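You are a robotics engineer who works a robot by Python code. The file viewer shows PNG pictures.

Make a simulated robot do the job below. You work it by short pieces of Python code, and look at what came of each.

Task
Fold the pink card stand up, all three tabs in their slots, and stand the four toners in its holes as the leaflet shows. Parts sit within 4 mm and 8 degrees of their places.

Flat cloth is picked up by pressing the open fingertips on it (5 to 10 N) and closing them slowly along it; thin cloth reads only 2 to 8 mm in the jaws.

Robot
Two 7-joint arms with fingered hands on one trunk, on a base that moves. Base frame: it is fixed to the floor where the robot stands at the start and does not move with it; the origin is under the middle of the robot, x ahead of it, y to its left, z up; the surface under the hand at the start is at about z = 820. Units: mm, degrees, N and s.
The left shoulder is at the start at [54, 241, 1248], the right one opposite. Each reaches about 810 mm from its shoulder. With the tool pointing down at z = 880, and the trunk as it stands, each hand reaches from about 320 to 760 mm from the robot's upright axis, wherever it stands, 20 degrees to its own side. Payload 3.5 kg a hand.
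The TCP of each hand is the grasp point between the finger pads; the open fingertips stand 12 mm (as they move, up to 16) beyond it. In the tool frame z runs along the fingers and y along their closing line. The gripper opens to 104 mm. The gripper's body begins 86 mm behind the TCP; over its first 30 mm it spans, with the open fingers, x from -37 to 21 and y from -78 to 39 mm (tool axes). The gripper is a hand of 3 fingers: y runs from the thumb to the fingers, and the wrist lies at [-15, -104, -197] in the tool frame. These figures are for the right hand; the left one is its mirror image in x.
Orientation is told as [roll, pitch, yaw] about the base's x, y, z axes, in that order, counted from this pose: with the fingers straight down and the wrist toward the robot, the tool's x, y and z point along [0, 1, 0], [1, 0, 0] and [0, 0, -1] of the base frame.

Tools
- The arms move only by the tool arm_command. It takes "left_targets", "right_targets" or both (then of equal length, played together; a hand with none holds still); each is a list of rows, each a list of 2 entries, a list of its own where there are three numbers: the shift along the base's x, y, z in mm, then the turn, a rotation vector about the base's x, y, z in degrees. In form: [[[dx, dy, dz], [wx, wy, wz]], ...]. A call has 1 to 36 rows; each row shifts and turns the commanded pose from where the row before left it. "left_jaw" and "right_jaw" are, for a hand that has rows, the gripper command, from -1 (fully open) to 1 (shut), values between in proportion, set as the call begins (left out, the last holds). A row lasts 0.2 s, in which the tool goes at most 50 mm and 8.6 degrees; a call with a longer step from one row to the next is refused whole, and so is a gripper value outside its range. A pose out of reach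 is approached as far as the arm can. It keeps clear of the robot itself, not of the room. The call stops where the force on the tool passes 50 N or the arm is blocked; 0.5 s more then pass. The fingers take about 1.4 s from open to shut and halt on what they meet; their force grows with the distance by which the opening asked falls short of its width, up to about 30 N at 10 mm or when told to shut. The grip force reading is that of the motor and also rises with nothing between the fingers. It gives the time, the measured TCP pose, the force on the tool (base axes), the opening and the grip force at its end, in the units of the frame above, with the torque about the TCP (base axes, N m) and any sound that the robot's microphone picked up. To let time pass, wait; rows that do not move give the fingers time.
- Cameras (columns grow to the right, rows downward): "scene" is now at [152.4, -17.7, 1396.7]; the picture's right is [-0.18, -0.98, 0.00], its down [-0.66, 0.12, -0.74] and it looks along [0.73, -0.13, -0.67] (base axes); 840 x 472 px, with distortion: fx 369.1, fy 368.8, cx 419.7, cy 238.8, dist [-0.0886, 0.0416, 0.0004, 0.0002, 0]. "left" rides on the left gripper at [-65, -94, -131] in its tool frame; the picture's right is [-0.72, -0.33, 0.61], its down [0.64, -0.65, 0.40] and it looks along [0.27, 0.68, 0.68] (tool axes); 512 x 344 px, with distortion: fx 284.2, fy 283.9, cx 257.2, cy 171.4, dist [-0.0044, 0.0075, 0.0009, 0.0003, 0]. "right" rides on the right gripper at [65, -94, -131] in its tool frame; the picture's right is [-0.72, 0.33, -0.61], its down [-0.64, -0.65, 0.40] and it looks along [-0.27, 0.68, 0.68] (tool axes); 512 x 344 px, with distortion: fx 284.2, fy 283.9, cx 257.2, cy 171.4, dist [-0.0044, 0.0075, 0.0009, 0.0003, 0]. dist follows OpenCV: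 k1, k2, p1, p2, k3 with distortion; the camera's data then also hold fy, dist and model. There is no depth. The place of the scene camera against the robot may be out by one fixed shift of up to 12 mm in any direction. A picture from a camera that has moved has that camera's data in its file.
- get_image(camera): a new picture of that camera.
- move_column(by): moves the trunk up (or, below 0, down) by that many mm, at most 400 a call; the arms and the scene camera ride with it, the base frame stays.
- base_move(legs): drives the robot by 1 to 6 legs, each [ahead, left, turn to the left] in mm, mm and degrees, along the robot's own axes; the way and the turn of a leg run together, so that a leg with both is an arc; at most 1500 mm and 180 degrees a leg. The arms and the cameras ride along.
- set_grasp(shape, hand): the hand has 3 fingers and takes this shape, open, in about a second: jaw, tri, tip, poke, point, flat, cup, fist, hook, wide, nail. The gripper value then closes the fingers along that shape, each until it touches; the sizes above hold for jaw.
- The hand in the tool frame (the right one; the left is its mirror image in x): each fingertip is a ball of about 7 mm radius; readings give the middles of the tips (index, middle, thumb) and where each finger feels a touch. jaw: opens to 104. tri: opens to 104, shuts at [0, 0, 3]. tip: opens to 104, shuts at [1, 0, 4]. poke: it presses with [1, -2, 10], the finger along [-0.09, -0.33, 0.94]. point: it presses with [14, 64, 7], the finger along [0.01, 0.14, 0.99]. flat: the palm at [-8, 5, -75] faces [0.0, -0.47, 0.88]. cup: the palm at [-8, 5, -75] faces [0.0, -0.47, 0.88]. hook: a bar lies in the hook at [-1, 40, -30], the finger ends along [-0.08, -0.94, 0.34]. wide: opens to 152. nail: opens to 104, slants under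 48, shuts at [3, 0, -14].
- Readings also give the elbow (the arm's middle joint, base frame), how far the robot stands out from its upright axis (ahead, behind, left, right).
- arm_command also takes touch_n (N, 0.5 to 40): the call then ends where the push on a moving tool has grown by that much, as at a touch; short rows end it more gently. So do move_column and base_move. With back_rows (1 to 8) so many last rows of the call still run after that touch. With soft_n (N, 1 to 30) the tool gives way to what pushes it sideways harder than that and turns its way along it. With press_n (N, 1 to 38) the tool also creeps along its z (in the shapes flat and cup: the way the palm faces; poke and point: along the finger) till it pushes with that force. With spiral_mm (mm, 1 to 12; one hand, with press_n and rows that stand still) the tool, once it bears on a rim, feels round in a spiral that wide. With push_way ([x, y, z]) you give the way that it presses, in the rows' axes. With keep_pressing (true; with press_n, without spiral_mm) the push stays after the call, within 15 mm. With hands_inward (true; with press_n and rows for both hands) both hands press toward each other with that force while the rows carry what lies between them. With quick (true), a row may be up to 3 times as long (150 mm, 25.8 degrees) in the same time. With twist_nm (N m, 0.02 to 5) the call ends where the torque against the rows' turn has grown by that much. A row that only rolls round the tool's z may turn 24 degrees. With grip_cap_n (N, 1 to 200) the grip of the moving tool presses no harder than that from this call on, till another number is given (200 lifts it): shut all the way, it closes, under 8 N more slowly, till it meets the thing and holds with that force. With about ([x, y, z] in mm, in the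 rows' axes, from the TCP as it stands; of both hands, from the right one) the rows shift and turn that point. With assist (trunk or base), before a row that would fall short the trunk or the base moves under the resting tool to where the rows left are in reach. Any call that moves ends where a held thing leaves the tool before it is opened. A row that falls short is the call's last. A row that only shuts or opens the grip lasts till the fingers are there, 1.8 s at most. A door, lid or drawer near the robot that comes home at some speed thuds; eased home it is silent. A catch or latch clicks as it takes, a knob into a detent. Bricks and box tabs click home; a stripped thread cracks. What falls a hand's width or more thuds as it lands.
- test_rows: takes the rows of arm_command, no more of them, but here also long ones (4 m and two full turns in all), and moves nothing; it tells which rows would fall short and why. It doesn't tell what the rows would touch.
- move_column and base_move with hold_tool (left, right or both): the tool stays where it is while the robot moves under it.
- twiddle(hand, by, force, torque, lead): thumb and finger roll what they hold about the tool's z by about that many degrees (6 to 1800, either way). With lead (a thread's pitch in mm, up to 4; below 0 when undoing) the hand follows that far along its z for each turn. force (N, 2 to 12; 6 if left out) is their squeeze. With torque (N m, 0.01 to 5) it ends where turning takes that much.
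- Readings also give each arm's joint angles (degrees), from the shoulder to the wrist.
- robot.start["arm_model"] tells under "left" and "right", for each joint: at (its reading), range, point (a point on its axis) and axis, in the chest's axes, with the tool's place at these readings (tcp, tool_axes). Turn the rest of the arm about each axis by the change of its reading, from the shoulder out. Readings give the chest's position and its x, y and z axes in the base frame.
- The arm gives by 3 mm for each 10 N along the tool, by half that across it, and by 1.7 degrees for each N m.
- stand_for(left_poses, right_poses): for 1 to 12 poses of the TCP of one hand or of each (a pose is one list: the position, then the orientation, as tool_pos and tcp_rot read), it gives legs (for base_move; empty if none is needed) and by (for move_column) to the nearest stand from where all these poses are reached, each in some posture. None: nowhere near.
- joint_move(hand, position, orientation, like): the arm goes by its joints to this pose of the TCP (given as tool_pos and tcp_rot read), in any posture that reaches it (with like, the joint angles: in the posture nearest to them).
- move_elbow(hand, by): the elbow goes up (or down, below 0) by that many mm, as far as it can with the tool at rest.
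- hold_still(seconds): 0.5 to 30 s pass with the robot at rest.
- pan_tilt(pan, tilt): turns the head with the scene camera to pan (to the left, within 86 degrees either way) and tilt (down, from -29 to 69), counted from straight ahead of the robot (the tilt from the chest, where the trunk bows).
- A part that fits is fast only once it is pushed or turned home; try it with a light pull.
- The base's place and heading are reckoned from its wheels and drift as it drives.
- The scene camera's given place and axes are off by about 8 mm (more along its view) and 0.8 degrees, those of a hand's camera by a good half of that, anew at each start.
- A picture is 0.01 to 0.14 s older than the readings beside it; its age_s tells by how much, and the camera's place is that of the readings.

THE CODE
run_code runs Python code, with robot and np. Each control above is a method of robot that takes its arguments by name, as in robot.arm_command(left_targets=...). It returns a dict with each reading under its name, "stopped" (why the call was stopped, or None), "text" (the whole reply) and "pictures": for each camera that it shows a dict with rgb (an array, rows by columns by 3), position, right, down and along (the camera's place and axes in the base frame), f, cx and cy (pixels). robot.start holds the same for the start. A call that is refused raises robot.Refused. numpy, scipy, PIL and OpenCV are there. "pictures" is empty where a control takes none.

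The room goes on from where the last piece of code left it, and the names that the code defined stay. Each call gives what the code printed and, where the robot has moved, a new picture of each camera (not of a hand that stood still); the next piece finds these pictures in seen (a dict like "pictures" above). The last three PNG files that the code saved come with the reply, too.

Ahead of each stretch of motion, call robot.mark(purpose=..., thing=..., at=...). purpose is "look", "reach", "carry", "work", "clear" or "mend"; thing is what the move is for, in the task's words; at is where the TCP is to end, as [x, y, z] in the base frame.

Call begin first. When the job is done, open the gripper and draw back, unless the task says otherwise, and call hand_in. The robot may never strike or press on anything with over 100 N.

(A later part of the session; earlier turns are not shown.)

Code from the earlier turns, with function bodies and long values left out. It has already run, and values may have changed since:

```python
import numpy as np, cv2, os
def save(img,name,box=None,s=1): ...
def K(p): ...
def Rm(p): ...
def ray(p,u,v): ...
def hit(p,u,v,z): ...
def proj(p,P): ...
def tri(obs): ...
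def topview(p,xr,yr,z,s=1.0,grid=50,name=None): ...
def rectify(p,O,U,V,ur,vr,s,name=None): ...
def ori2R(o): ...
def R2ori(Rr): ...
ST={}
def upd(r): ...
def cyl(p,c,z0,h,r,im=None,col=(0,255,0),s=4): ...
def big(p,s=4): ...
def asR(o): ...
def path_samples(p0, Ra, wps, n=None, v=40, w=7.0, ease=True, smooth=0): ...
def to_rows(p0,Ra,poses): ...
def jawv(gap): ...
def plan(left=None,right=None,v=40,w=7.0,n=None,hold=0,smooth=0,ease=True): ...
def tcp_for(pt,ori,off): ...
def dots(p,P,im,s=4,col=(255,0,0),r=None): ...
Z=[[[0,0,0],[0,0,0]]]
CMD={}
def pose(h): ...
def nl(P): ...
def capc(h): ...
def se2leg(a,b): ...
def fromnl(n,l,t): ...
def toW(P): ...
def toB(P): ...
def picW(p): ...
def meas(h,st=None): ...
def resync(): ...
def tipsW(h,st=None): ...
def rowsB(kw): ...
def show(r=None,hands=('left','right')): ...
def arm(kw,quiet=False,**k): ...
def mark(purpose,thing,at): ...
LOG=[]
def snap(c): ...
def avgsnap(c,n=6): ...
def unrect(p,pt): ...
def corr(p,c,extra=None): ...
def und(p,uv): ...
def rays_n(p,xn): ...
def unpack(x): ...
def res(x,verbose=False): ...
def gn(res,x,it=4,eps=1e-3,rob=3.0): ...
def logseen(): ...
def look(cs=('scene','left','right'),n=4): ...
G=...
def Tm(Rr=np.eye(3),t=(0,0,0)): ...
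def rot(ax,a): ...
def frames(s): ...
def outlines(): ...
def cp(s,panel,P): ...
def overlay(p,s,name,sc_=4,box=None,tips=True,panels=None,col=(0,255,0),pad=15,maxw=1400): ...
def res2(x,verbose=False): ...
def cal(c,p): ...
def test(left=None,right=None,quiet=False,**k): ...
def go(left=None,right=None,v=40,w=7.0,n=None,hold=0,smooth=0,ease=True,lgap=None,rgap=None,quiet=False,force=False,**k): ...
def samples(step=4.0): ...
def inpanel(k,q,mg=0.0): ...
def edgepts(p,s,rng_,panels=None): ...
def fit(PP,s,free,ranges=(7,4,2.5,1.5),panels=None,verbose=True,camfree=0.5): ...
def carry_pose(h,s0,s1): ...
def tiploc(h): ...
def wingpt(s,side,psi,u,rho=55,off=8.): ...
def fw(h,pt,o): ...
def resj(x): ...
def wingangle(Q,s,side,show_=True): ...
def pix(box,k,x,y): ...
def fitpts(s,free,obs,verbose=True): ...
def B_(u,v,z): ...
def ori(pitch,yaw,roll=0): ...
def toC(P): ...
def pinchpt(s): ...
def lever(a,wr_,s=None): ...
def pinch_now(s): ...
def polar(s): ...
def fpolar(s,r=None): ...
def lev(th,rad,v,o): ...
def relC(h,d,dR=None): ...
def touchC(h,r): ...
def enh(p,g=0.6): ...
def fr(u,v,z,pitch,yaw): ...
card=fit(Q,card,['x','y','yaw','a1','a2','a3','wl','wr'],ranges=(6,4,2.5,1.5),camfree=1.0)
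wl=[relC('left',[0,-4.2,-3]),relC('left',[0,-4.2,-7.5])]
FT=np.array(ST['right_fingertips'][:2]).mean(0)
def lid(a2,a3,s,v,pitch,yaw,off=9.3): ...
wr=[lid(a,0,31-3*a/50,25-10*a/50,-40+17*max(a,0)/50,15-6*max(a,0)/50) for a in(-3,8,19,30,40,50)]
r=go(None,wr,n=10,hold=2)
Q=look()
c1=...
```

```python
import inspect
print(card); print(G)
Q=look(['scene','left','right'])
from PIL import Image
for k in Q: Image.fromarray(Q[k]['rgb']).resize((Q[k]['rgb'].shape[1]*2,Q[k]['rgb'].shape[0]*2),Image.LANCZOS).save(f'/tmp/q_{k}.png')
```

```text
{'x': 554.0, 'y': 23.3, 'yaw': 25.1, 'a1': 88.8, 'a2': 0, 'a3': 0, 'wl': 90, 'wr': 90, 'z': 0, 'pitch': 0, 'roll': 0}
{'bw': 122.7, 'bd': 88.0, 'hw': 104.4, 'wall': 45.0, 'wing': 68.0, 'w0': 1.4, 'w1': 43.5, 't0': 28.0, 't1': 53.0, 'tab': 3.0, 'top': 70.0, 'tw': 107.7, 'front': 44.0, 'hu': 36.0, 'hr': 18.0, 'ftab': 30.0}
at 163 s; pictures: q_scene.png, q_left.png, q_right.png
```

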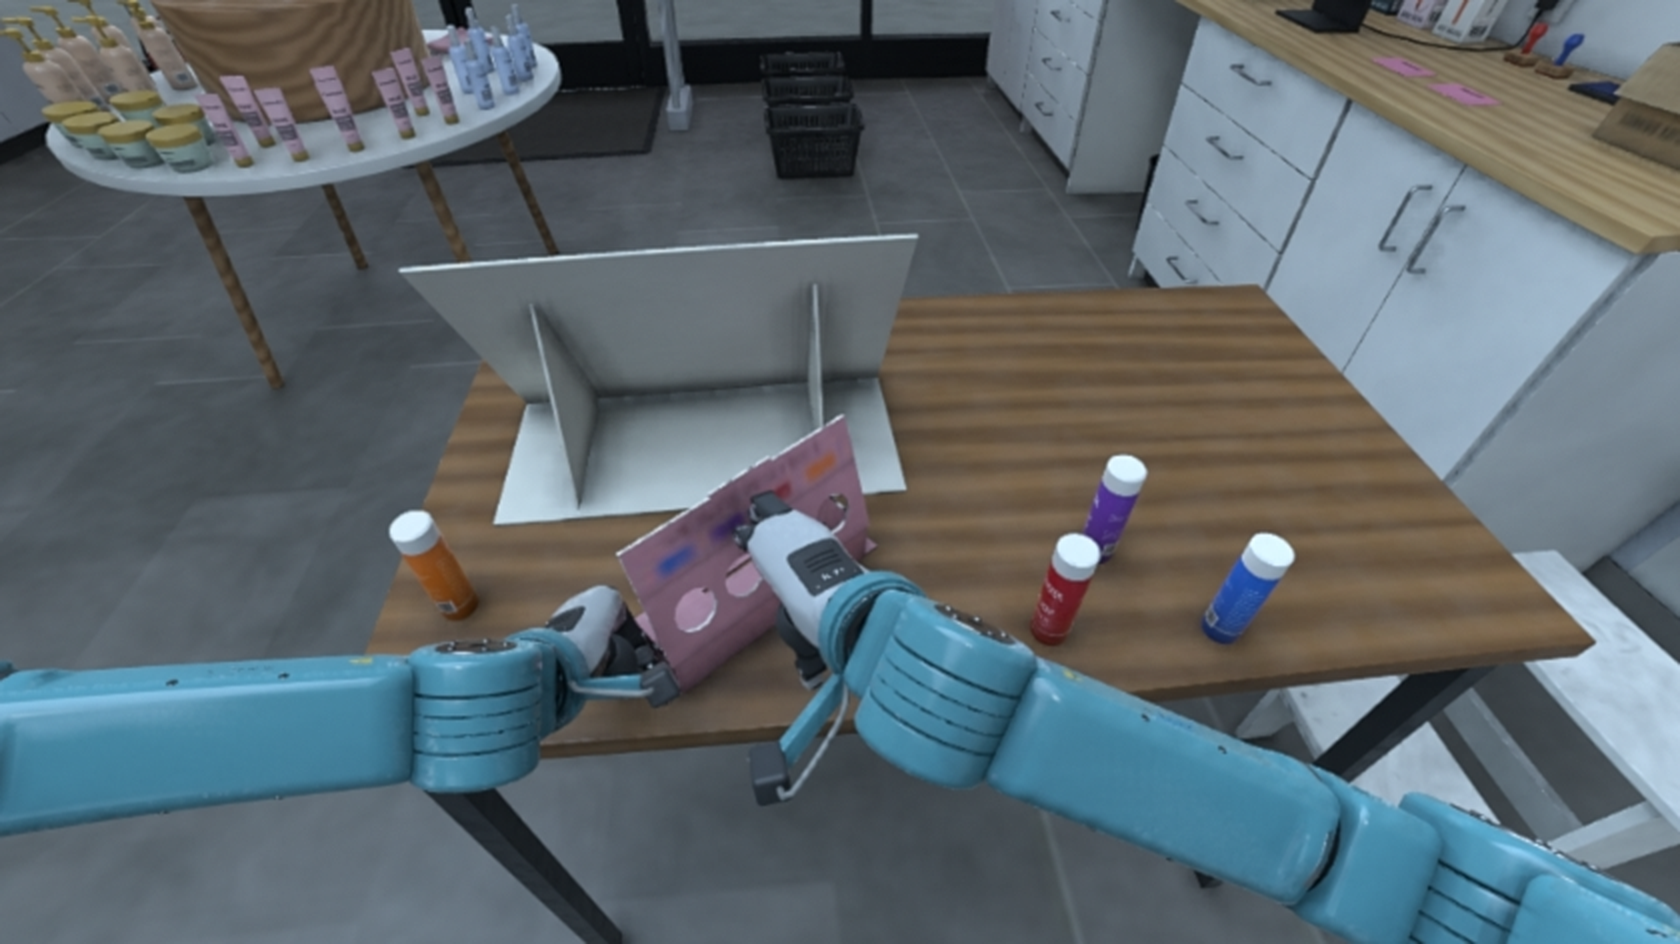

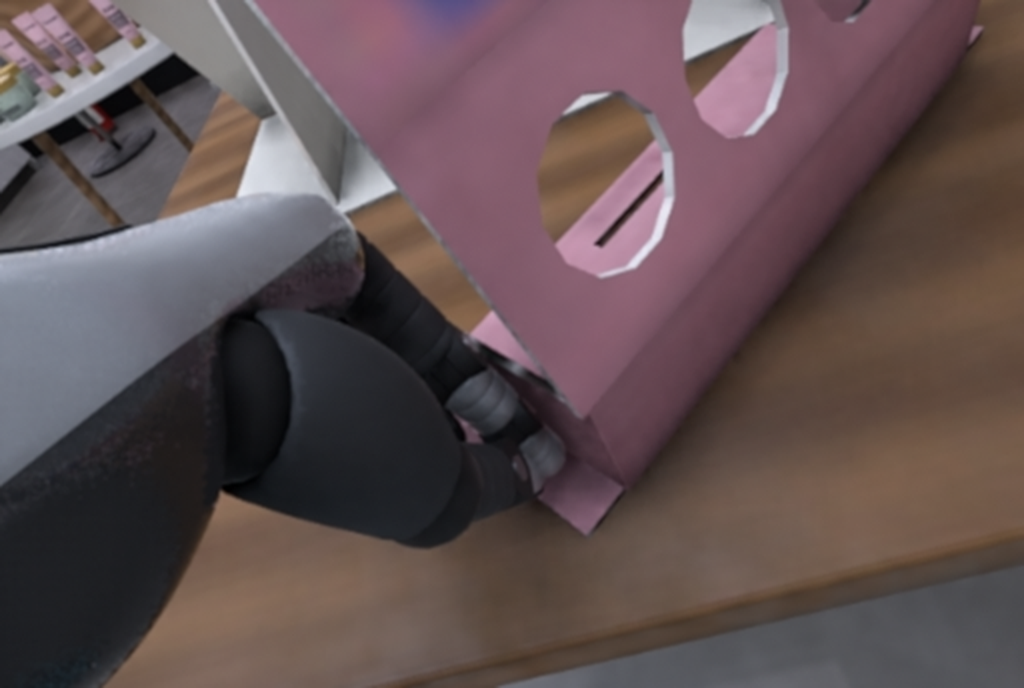

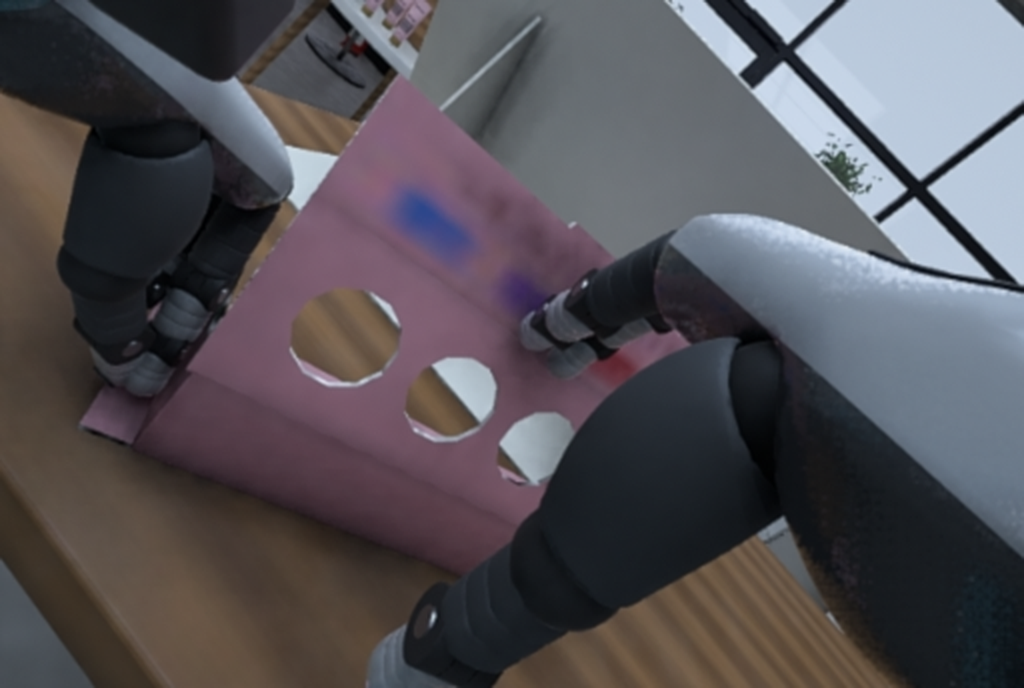

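```python
bs=(296,218,476,362);ks=7.639; br=(30,31,433,344);kr=3.474; bl=(70,0,512,273);kl=3.167
obs=[(Q['scene'],'front',[-44,107.7,-1.3],pix(bs,ks,97,452)),
(Q['scene'],'front',[-47,30,-1.3],pix(bs,ks,445,222)),
(Q['scene'],'front',[-47,-30,-1.3],pix(bs,ks,680,80)),
(Q['scene'],'top',[-36,71.7,-1.3],pix(bs,ks,396,662)),
(Q['scene'],'top',[-36,-71.7,-1.3],pix(bs,ks,922,295)),
(Q['scene'],'base',[0,-122.7,1.3],pix(bs,ks,1085,420)),
(Q['scene'],'base',[88,122.7,1.3],pix(bs,ks,165,695)),
(Q['right'],'base',[0,122.7,1.3],pix(br,kr,33,632)),
(Q['right'],'front',[-44,107.7,-1.3],pix(br,kr,590,27)),
(Q['right'],'top',[-36,71.7,-1.3],pix(br,kr,495,475)),
(Q['right'],'top',[-36,23.9,-1.3],pix(br,kr,678,585)),
(Q['left'],'base',[0,122.7,1.3],pix(bl,kl,707,848)),
(Q['left'],'top',[-36,71.7,-1.3],pix(bl,kl,735,290)),
]
c1=fitpts(dict(card,x=590,y=47,yaw=43,a2=20,a3=5),['x','y','yaw','a1','a2','a3'],obs)
c2=fit(Q,c1,['x','y','yaw','a1','a2','a3'],ranges=(3,2,1.5))
for c in Q: overlay(Q[c],c2,f'/tmp/o_{c}.png')
```

```text
{'x': 606.3, 'y': 45.0, 'yaw': 48.5, 'a1': 89.4, 'a2': 21.9, 'a3': -3.8} [ -0.2  -1.6  -0.3  -0.2   0.9  -0.3  -0.1  -1.2   0.8   0.7   3.5   1.5 -12.6   8.7   2.4   0.1   1.7   1.5   3.6   1.5   3.    1.4  -0.9   1.3  -1.9   3. ]
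{'x': 606.8, 'y': 48.6, 'yaw': 50.1, 'a1': 88.5, 'a2': 18.3, 'a3': 4.1, 'wl': 90, 'wr': 90, 'z': 0, 'pitch': 0, 'roll': 0} n {'scene': 83, 'left': 56, 'right': 76} med 0.17 ex [[-0.1, -0.3, 2.2], [0.8, 0.8, -0.0], [-0.0, 0.0, 0.5]]
/tmp/o_scene.png box (287, 192, 452, 368) scale 6.25
/tmp/o_left.png box (43, 0, 512, 286) scale 2.985
/tmp/o_right.png box (23, 21, 390, 320) scale 3.679
at 163 s; pictures: o_scene.png, o_left.png, o_right.png
```

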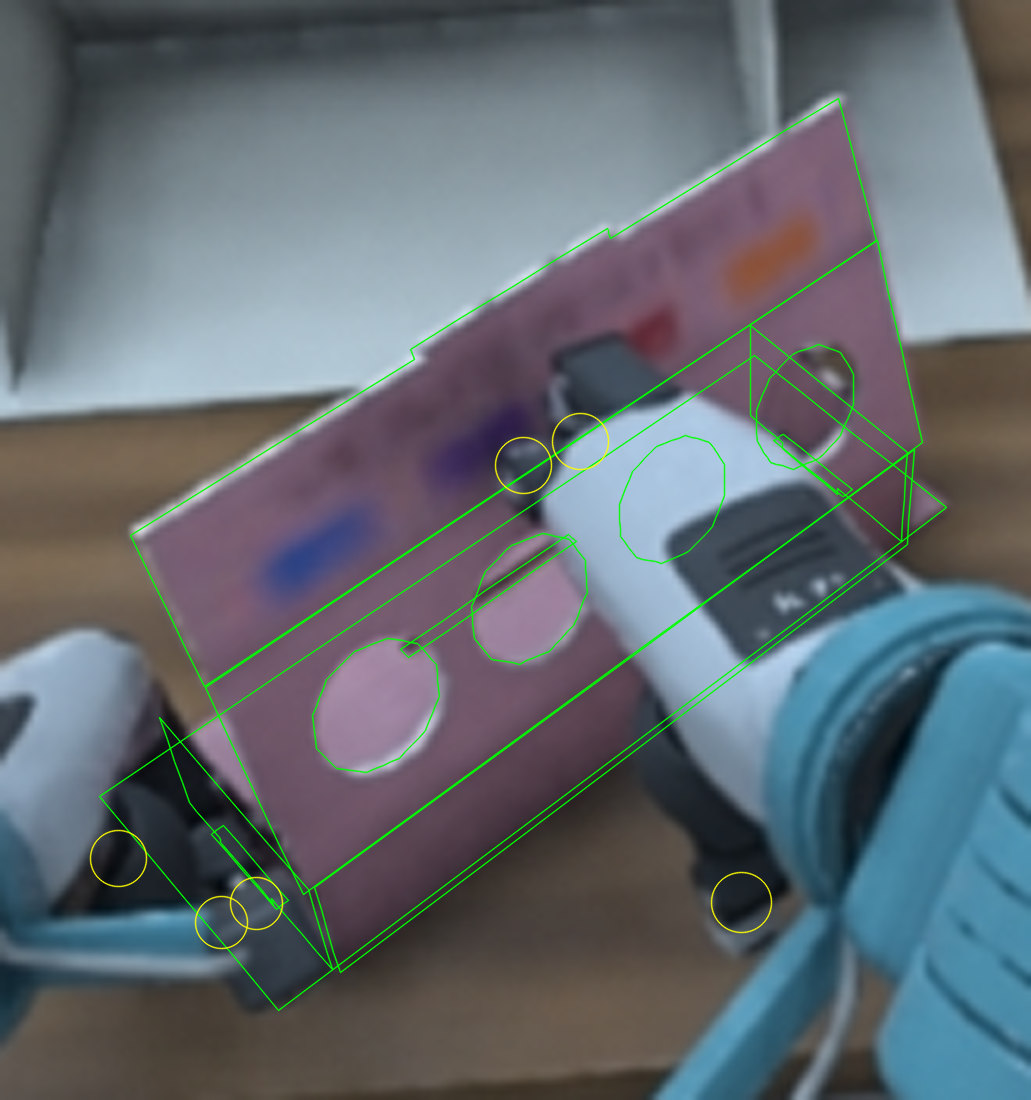

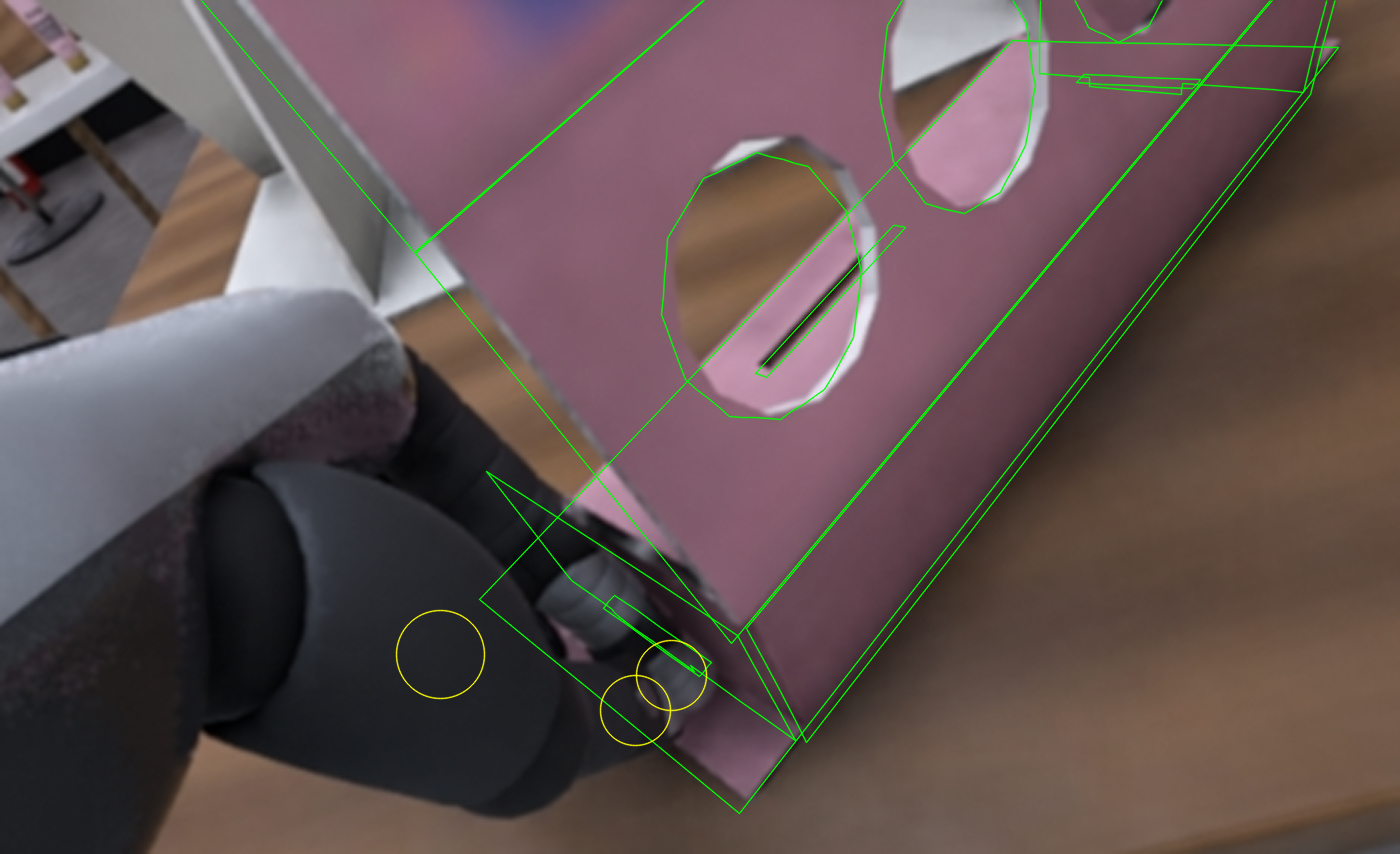

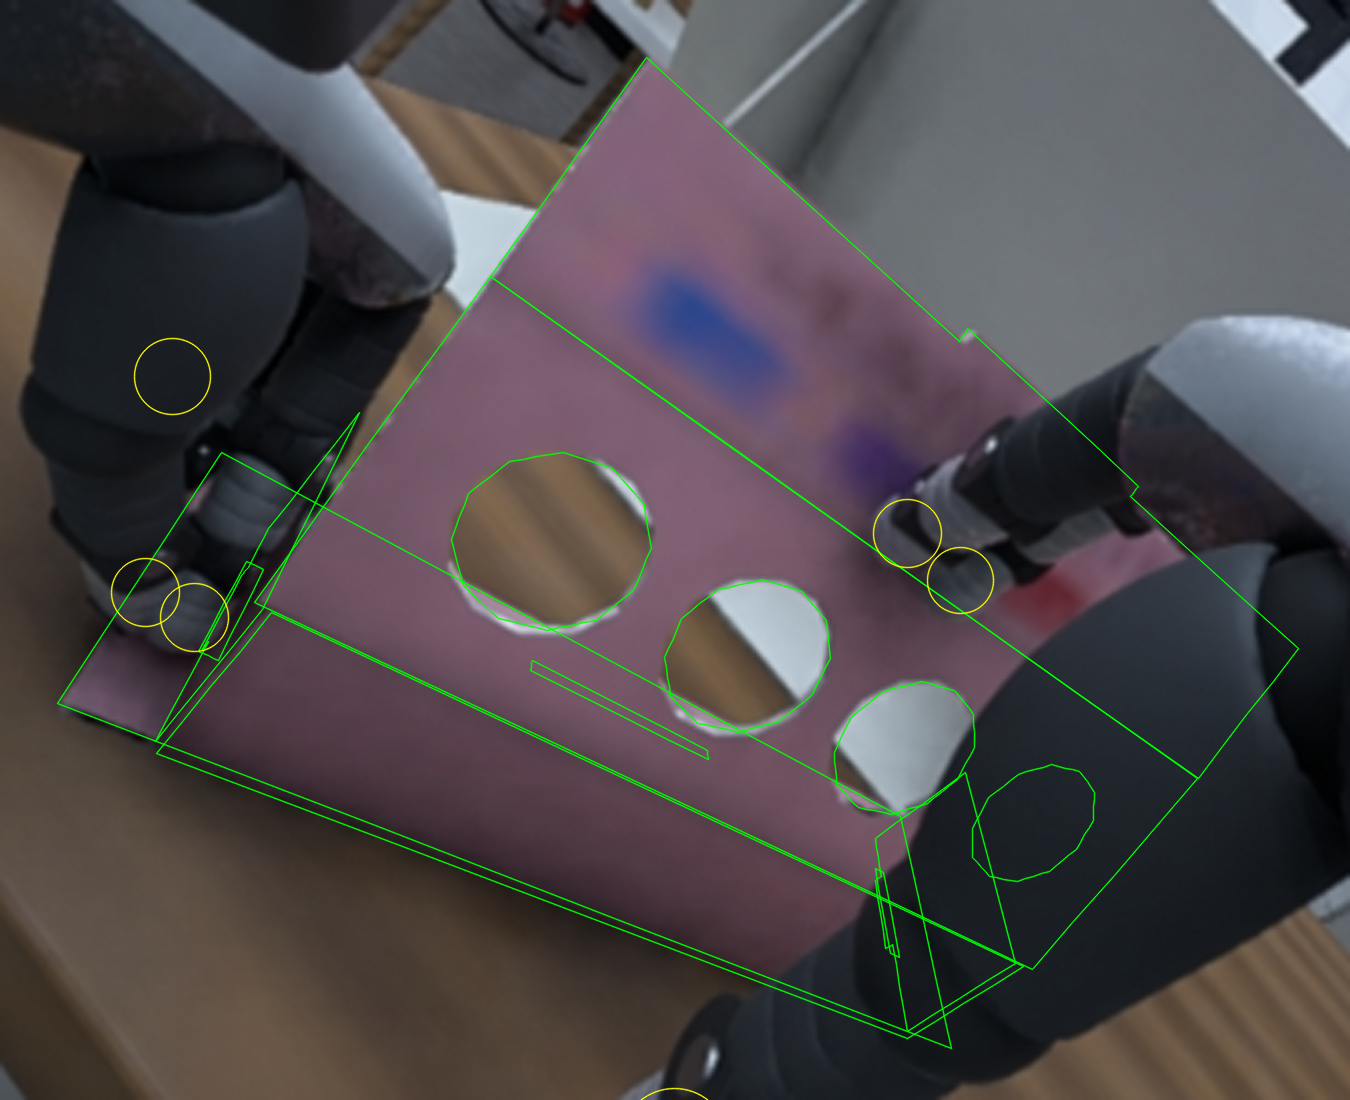

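```python
card.update(c2); card['a2']=19;card['a3']=2
sc=[l for l in LOG if l['cam']=='scene']
for i,l in enumerate(sc): print(i,l['st']['time_s'],np.round(l['p']['position'],1),np.round(l['p']['along'],3))
print([ (k,cp(card,'base',k).round(1)) for k in ([88,-122.7,0],[0,-122.7,0],[0,122.7,0],[88,122.7,0])])
print(toC(tipsW('left')),toC(tipsW('right')))
```

```text
0 40.5 [ 150.5   -9.3 1391.6] [ 0.704 -0.062 -0.707]
1 43.1 [ 150.4   -9.7 1391.2] [ 0.705 -0.062 -0.707]
2 44.8 [ 150.3   -9.8 1391.2] [ 0.705 -0.062 -0.707]
3 50.0 [ 150.4   -9.7 1391.6] [ 0.705 -0.062 -0.707]
4 53.7 [ 241.1  -39.4 1376.9] [ 0.703  0.081 -0.707]
5 57.3 [ 241.8  -39.2 1375.9] [ 0.703  0.081 -0.707]
6 61.0 [ 241.5  -38.8 1374.4] [ 0.703  0.081 -0.706]
7 64.3 [ 242.1  -39.2 1374.3] [ 0.703  0.081 -0.707]
8 66.5 [ 242.2  -39.2 1374.3] [ 0.703  0.081 -0.707]
9 72.7 [ 241.8  -39.1 1374.4] [ 0.703  0.081 -0.707]
10 76.4 [ 241.9  -39.3 1374.3] [ 0.703  0.081 -0.707]
11 79.9 [ 241.8  -39.2 1374.4] [ 0.703  0.081 -0.707]
12 79.9 [ 241.9  -39.3 1374.4] [ 0.703  0.081 -0.707]
13 85.3 [ 241.9  -39.3 1374.4] [ 0.703  0.081 -0.707]
14 87.7 [ 241.9  -39.3 1374.4] [ 0.703  0.081 -0.707]
15 90.8 [ 241.8  -39.2 1374.4] [ 0.703  0.081 -0.707]
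16 94.6 [ 241.8  -39.2 1374.4] [ 0.703  0.081 -0.706]
17 97.0 [ 241.9  -39.3 1374.4] [ 0.703  0.081 -0.707]
18 99.6 [ 241.1  -39.4 1374.5] [ 0.703  0.081 -0.706]
19 104.6 [ 241.6  -39.1 1374.7] [ 0.703  0.081 -0.706]
20 111.0 [ 241.7  -39.  1374.7] [ 0.703  0.081 -0.707]
21 112.6 [ 241.6  -38.9 1374.7] [ 0.703  0.081 -0.707]
22 117.4 [ 241.   -39.3 1376.4] [ 0.703  0.081 -0.706]
23 122.1 [ 240.2  -39.5 1376.5] [ 0.704  0.081 -0.706]
24 127.8 [ 240.5  -39.2 1376.9] [ 0.703  0.081 -0.706]
25 130.9 [ 240.5  -39.3 1376.9] [ 0.703  0.081 -0.706]
26 133.7 [ 241.2  -39.5 1376.4] [ 0.703  0.081 -0.707]
27 133.7 [ 241.2  -39.5 1376.4] [ 0.703  0.081 -0.707]
28 135.7 [ 240.5  -39.5 1376.5] [ 0.703  0.081 -0.706]
29 137.8 [ 239.8  -39.6 1376.6] [ 0.704  0.081 -0.706]
30 140.3 [ 239.9  -39.5 1376.6] [ 0.704  0.081 -0.706]
31 142.1 [ 240.   -39.4 1376.6] [ 0.704  0.081 -0.706]
32 144.4 [ 239.9  -39.7 1376.5] [ 0.704  0.081 -0.706]
33 146.9 [ 240.2  -39.5 1376.5] [ 0.703  0.081 -0.706]
34 151.3 [ 241.7  -39.2 1376.3] [ 0.703  0.081 -0.707]
35 155.4 [ 241.7  -39.2 1376.3] [ 0.703  0.081 -0.707]
36 160.4 [ 239.6  -39.5 1376.7] [ 0.704  0.081 -0.706]
37 163.2 [ 239.8  -40.1 1377.2] [ 0.704  0.082 -0.706]
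38 163.2 [ 239.8  -40.1 1377.2] [ 0.704  0.082 -0.706]
[([88, -122.7, 0], array([757.4,  37.4, 822.8])), ([0, -122.7, 0], array([700.9, -30.1, 822.8])), ([0, 122.7, 0], array([512.7, 127.4, 822.8])), ([88, 122.7, 0], array([569.2, 194.9, 822.8]))]
[[ 25.1 111.    8.1]
 [ 31.8 137.4  52.7]
 [ 27.1 120.7   7.1]] [[ 13.9  16.7 119.9]
 [ 10.7   1.3 119.7]
 [-91.6  41.3  75. ]]
at 163 s; pictures: none, as the robot has not moved
```

```python
ims=[]
for i in (0,35,38):
    p=cal('scene',sc[i]['p'])
    im=topview(p,(400,950),(-200,420),823,s=0.85)
    ims.append(im)
Image.fromarray(np.hstack(ims)).save('/tmp/a.png')
a=[cv2.resize(np.ascontiguousarray(sc[i]['p']['rgb'][100:300,230:480]),None,fx=3.4,fy=3.4,interpolation=cv2.INTER_CUBIC) for i in (4,34,35,38)]
Image.fromarray(np.vstack([np.hstack(a[:2]),np.hstack(a[2:])])).save('/tmp/b.png')
```

```text
at 163 s; pictures: a.png, b.png
```

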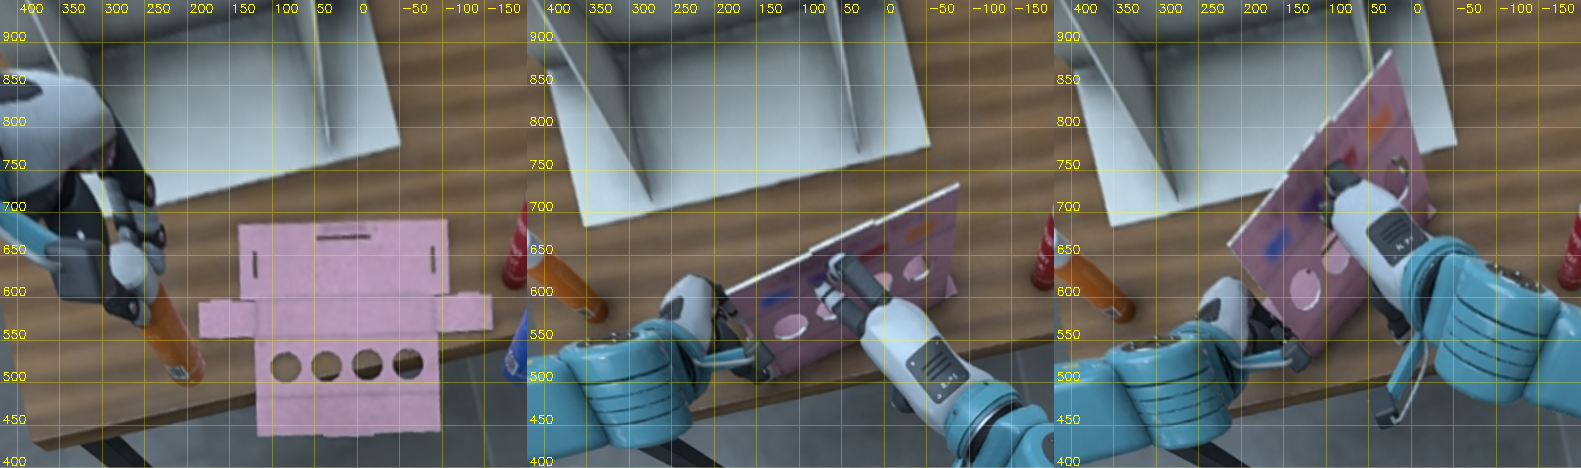

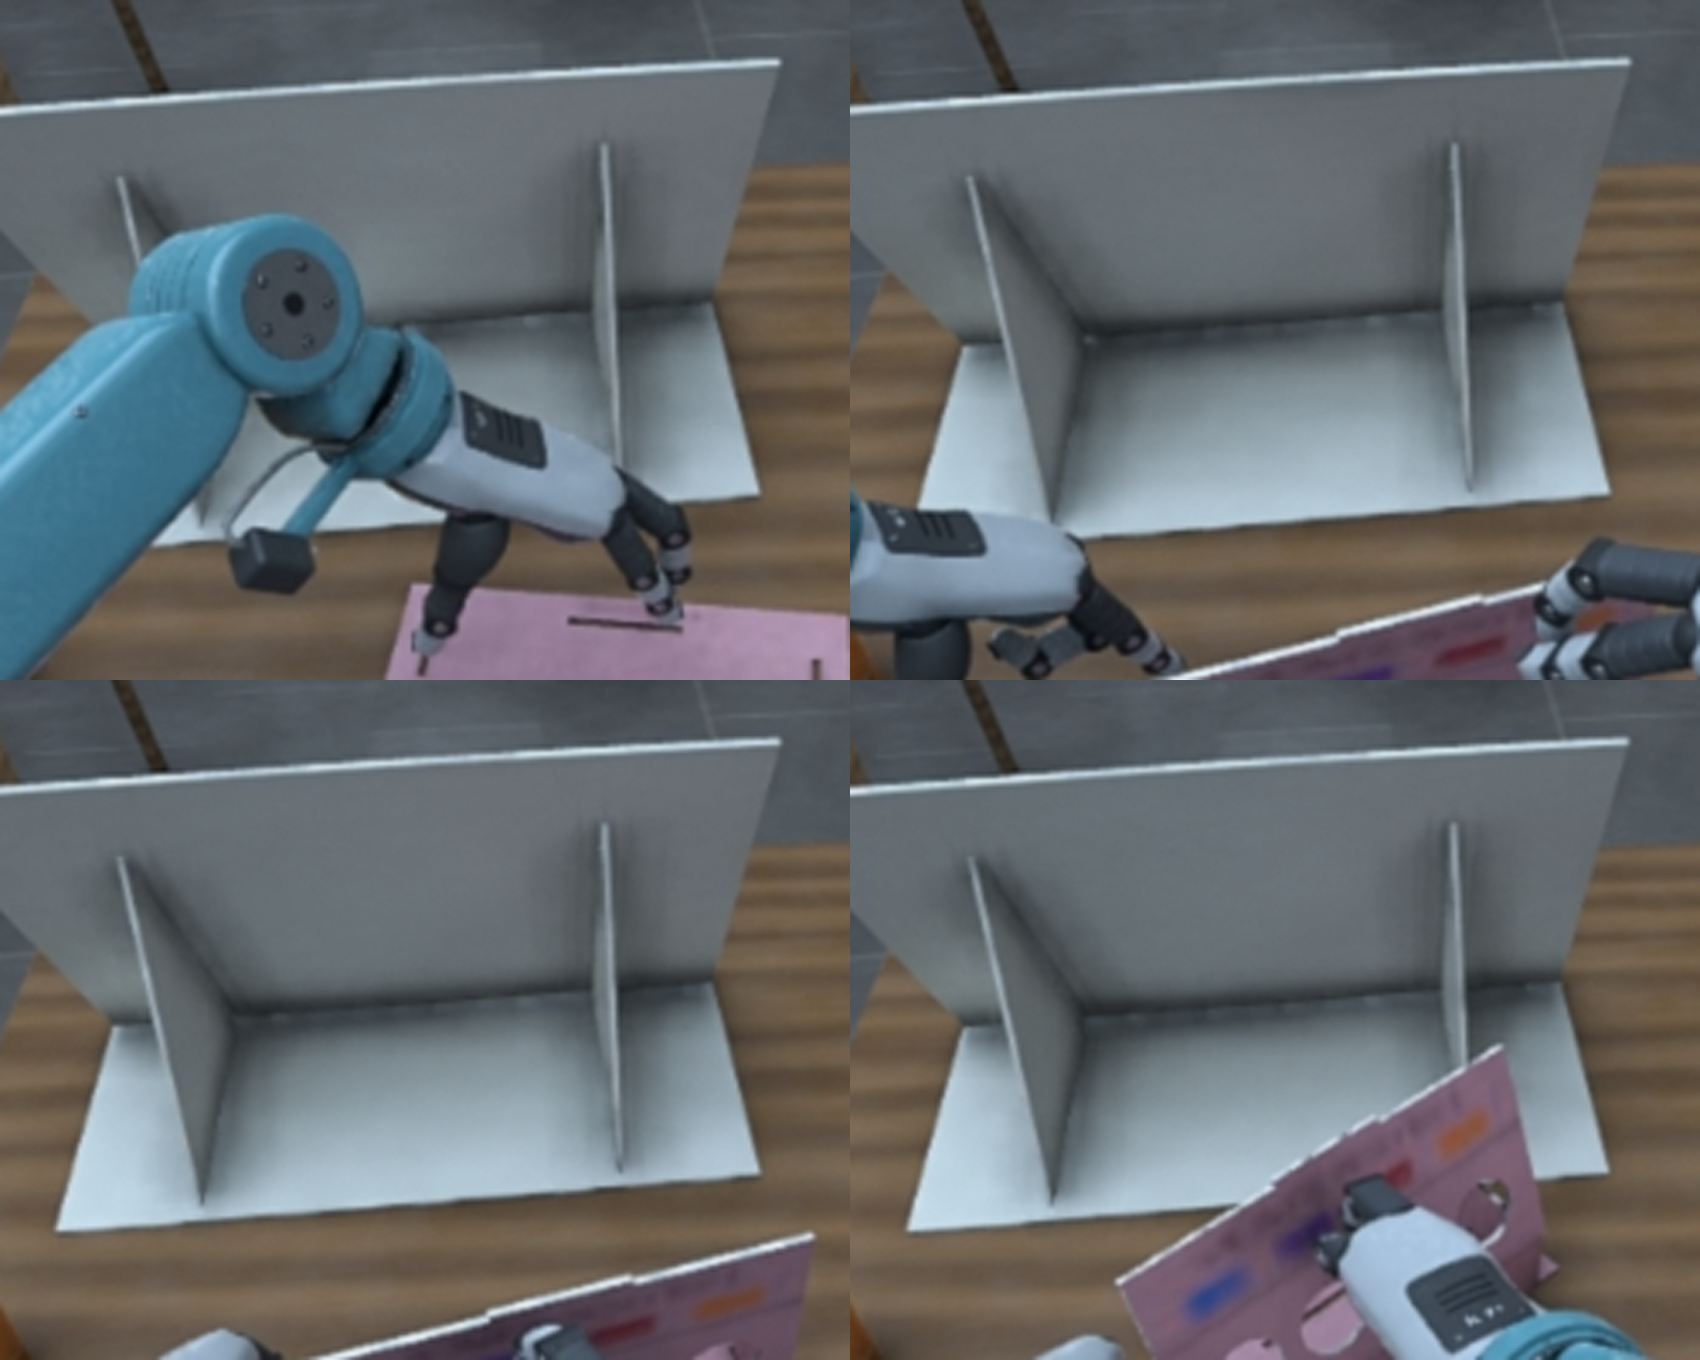

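```python
def bp_tool(h,p,uv,xpl):
    P,Ra=meas(h); o=(np.array(p['position'])-P)@Ra; d=ray(p,*uv)@Ra
    return (o+d*(xpl-o[0])/d[0]).round(1)
def crop(p,box,k,name,gam=0.6):
    im=(255*(p['rgb'][box[1]:box[3],box[0]:box[2]]/255.)**gam).astype(np.uint8)
    im=cv2.resize(np.ascontiguousarray(im),None,fx=k,fy=k,interpolation=cv2.INTER_CUBIC)
    if name: Image.fromarray(im).save(name)
    return im
def toolgrid(h,p,box,k,xpl,name,ys=range(-80,101,20),zs=range(-100,21,20)):
    im=crop(p,box,k,None); P,Ra=meas(h); tf=lambda uv:((uv-np.array(box[:2])+0.5)*k-0.5).round().astype(int)
    for y in ys:
        for z in zs:
            X=P+Ra@np.array([xpl,y,z]); 
            if (X-p['position'])@p['along']<20: continue
            u=tf(proj(p,X)[0]); 
            if 0<=u[0]<im.shape[1] and 0<=u[1]<im.shape[0]:
                cv2.circle(im,tuple(map(int,u)),3,(255,255,0),-1); cv2.putText(im,f'{y},{z}',(int(u[0])+4,int(u[1])-3),0,0.45,(0,255,0),1,cv2.LINE_AA)
    Image.fromarray(im).save(name)
toolgrid('left',Q['left'],(60,70,330,300),4.5,-6,'/tmp/a.png')
toolgrid('right',Q['right'],(160,80,430,344),4.2,6,'/tmp/b.png')
print(ST['left_fingertips'] if 'left_fingertips' in ST else [k for k in ST])
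print(FT)
```

```text
[[-2.6, 0.9, 3.3], [8.6, -3.9, -47.5], [6.8, -1.5, 1.2]]
[-2.45 56.8   4.1 ]
at 163 s; pictures: a.png, b.png
```

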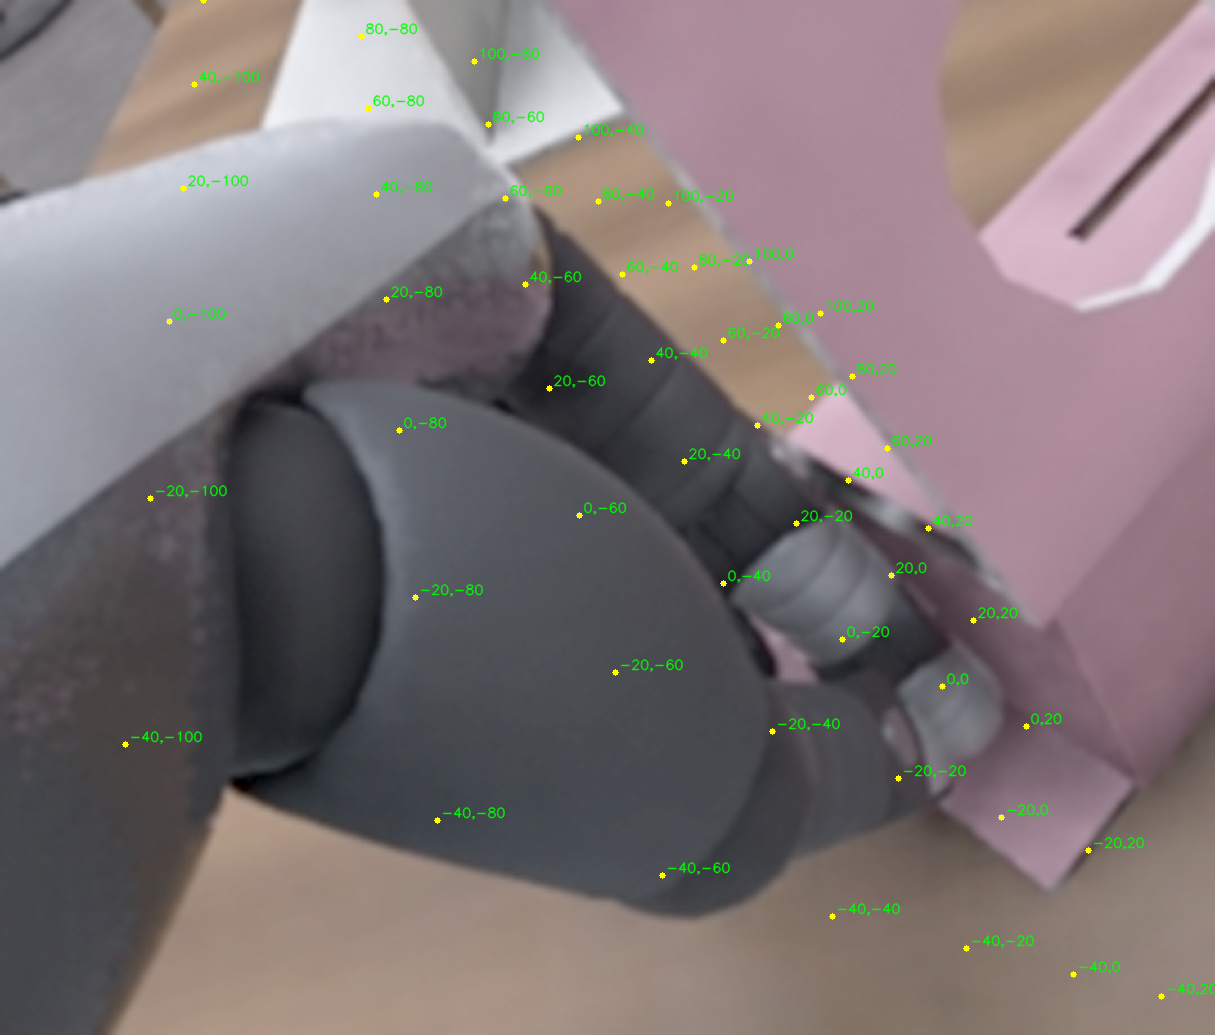

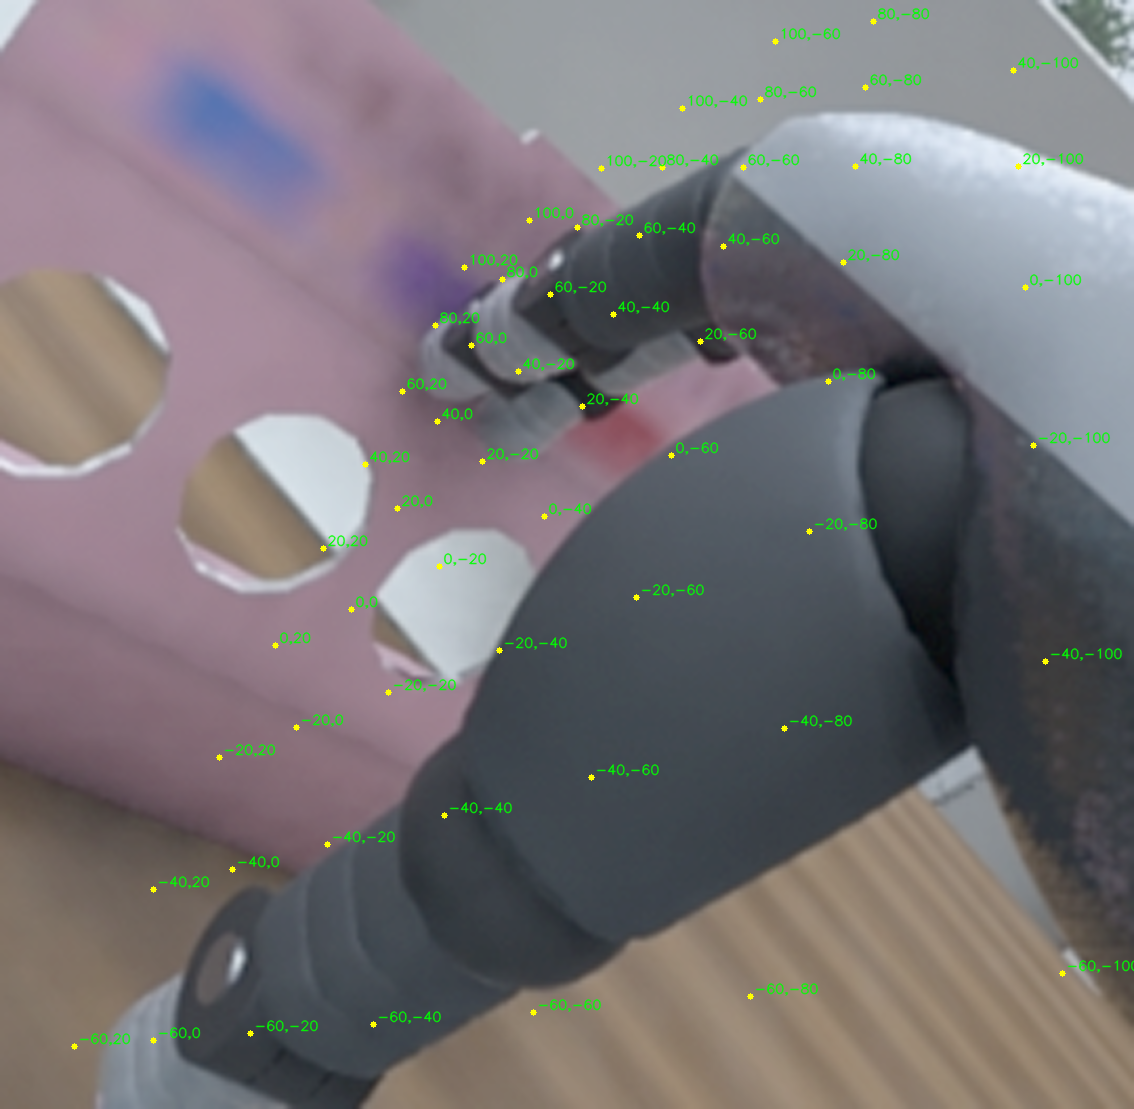

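```python
def handpts(h,P,Ra,shape='tip'):
    m=-1 if h=='left' else 1
    L={'cam':([65*m,-94,-131],22),'wrist':([-15*m,-104,-197],45),'palm':([12*m,28,-68],13),'palm2':([8*m,-20,-105],18),'thumbm':([8*m,-35,-65],20),'pip':([7*m,22,-25],10),'prox':([9*m,28,-42],10),'brk':([30*m,-85,-160],12),'cuff':([-8*m,-65,-150],40)}
    return {k:(P+Ra@np.array(v[0],float),v[1]) for k,v in L.items()}
def clear(PL,RL,PR,RR):
    A=handpts('left',PL,RL);Bq=handpts('right',PR,RR)
    return min((round(float(np.linalg.norm(A[a][0]-Bq[b][0])-A[a][1]-Bq[b][1])),a,b) for a in A for b in Bq)
PL,RL=meas('left'); PR,RR=meas('right')
tl=np.array(ST['left_fingertips']); piv=(tl[0]+tl[2])/2; pivW=PL+RL@piv
print('now',{k:(toC(v[0]).tolist(),round(toC(v[0])[1]-v[1],1)) for k,v in handpts('left',PL,RL).items()},clear(PL,RL,PR,RR))
for yw,rl in((45,-22),(48,-22),(42,-25)):
    o=[rl,0,yw]; P2=tcp_for(pivW,o,piv); R2=asR(o)
    print(yw,rl,{k:(toC(v[0]).tolist(),round(toC(v[0])[1]-v[1],1)) for k,v in handpts('left',P2,R2).items() if k in('cam','palm','pip','prox','thumbm','palm2')},clear(P2,R2,PR,RR))
    test([(P2,o)],None)
    for wp in (lid(10,0,38,-10,-23,0),lid(45,8,35,-10,-15,0),lid(88,8,30,-10,-5,0),lid(90,50,30,-10,6,0),lid(90,90,28,-10,9,0)):
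        print('   ',clear(P2,R2,wp[0],asR(wp[1])),end='')
    print()
test(None,[lid(10,0,38,-10,-23,0),lid(45,8,35,-10,-15,0),lid(88,8,30,-10,-5,0),lid(90,50,30,-10,6,0),lid(90,90,28,-10,9,0)])
```

```text
now {'cam': ([-69.1, 137.2, 154.3], np.float64(115.2)), 'wrist': ([-37.2, 229.2, 191.4], np.float64(184.2)), 'palm': ([54.8, 112.1, 79.0], np.float64(99.1)), 'palm2': ([17.7, 146.8, 112.3], np.float64(128.8)), 'thumbm': ([-0.9, 141.6, 74.2], np.float64(121.6)), 'pip': ([46.0, 106.4, 36.6], np.float64(96.4)), 'prox': ([52.8, 107.1, 53.4], np.float64(97.1)), 'brk': ([-43.1, 171.7, 170.8], np.float64(159.7)), 'cuff': ([-10.7, 192.8, 149.4], np.float64(152.8))} (47, 'cam', 'cam')
45 -22 {'cam': ([-68.3, 111.9, 156.3], np.float64(89.9)), 'palm': ([55.5, 126.5, 78.0], np.float64(113.5)), 'palm2': ([9.2, 148.3, 110.8], np.float64(130.3)), 'thumbm': ([-7.1, 134.7, 73.7], np.float64(114.7)), 'pip': ([48.5, 115.6, 36.3], np.float64(105.6)), 'prox': ([54.8, 119.6, 52.8], np.float64(109.6))} (25, 'cam', 'thumbm')
every row is in reach
    (78, 'cam', 'thumbm')    (47, 'cam', 'cam')    (14, 'cam', 'cam')    (21, 'cam', 'cam')    (17, 'cam', 'cam')
48 -22 {'cam': ([-68.0, 106.9, 156.3], np.float64(84.9)), 'palm': ([54.9, 128.0, 78.0], np.float64(115.0)), 'palm2': ([7.5, 147.3, 110.8], np.float64(129.3)), 'thumbm': ([-8.0, 132.9, 73.7], np.float64(112.9)), 'pip': ([48.4, 116.8, 36.3], np.float64(106.8)), 'prox': ([54.6, 121.1, 52.8], np.float64(111.1))} (21, 'cam', 'thumbm')
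every row is in reach
    (73, 'cam', 'thumbm')    (44, 'cam', 'cam')    (10, 'cam', 'cam')    (17, 'cam', 'cam')    (12, 'cam', 'cam')
42 -25 {'cam': ([-67.3, 124.5, 156.7], np.float64(102.5)), 'palm': ([56.5, 128.6, 77.2], np.float64(115.6)), 'palm2': ([11.7, 154.4, 109.1], np.float64(136.4)), 'thumbm': ([-5.6, 139.8, 72.8], np.float64(119.8)), 'pip': ([48.6, 115.9, 36.1], np.float64(105.9)), 'prox': ([55.3, 120.4, 52.4], np.float64(110.4))} (38, 'cam', 'thumbm')
every row is in reach
    (90, 'cam', 'thumbm')    (55, 'cam', 'cam')    (26, 'cam', 'cam')    (32, 'cam', 'cam')    (28, 'cam', 'cam')
every row is in reach
at 163 s; pictures: scene
```

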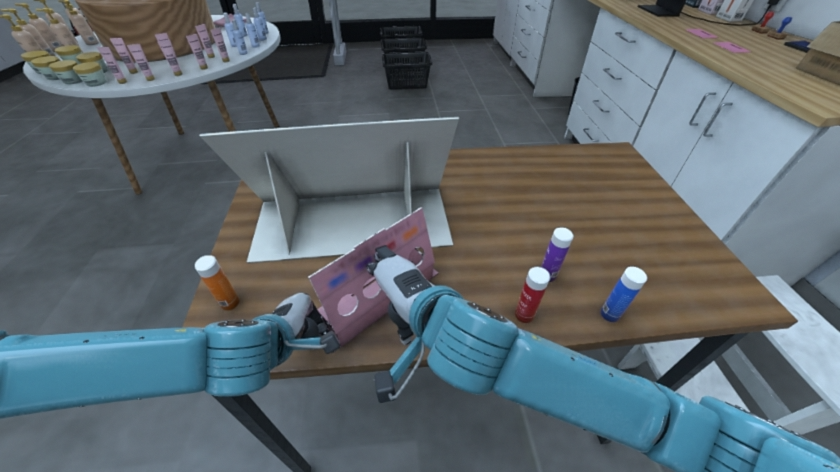

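```python
o=[-24,0,44]; P2=tcp_for(pivW,o,piv)
CMD['left']=meas('left')
mark('mend','pink card stand: hold its lip clear of the lid',P2)
r=go([(P2,o)],None,w=5,press_n=19,push_way=[0,0,-1],keep_pressing=True)
show(None,['right'])
Q=look(); c2=fit(Q,card,['x','y','yaw','a1','a2','a3'],ranges=(4,2,1.5))
for c in Q: overlay(Q[c],c2,f'/tmp/o_{c}.png')
print(toC(tipsW('left')),toC(tipsW('right')))
```

```text
t 164.7 stopped: None
left pos [535.  144.  835.1] rot [-24.3   0.1  44.1] F [ 1.8   1.38 18.6 ] T [ 0.03  0.05 -0.06] gap 0.0 grip 20.3 
   tipsW [[539.1, 142.6, 832.1], [513.2, 161.0, 874.9], [530.8, 148.8, 830.6]] q [63.0, 36.2, -96.3, 110.6, 10.7, -76.2, 131.8]
   touchW [None, None, [532.0, 145.5, 827.1]]
t 164.7 stopped: None
right pos [560.7  35.1 923.4] rot [  0.2 -23.5  33.7] F [-0.32 -2.18  0.2 ] T [ 0.06 -0.03 -0.04] gap 97.2 grip 0.1 
   tipsW [[603.7, 70.1, 944.2], [613.0, 57.4, 943.8], [516.5, 5.5, 898.5]] q [37.4, 21.5, -60.8, 115.5, -4.5, -67.1, 49.9]
{'x': 606.7, 'y': 48.6, 'yaw': 50.2, 'a1': 88.3, 'a2': 18.4, 'a3': 6.0, 'wl': 90, 'wr': 90, 'z': 0, 'pitch': 0, 'roll': 0} n {'scene': 85, 'left': 5, 'right': 58} med 0.2 ex [[-0.1, -0.1, 2.1], [0.0, 0.0, 0.4], [0.0, 1.4, 0.2]]
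/tmp/o_scene.png box (287, 192, 452, 368) scale 6.25
/tmp/o_left.png box (114, 0, 512, 297) scale 3.518
/tmp/o_right.png box (21, 25, 387, 321) scale 3.716
[[ 28.6 112.3   8. ]
 [ 26.1 143.9  50.8]
 [ 28.1 122.6   6.5]] [[ 14.5  16.2 120.1]
 [ 10.7   0.9 119.7]
 [-91.1  41.6  74.4]]
at 165 s; pictures: scene, right, left, o_scene.png, o_left.png, o_right.png
```

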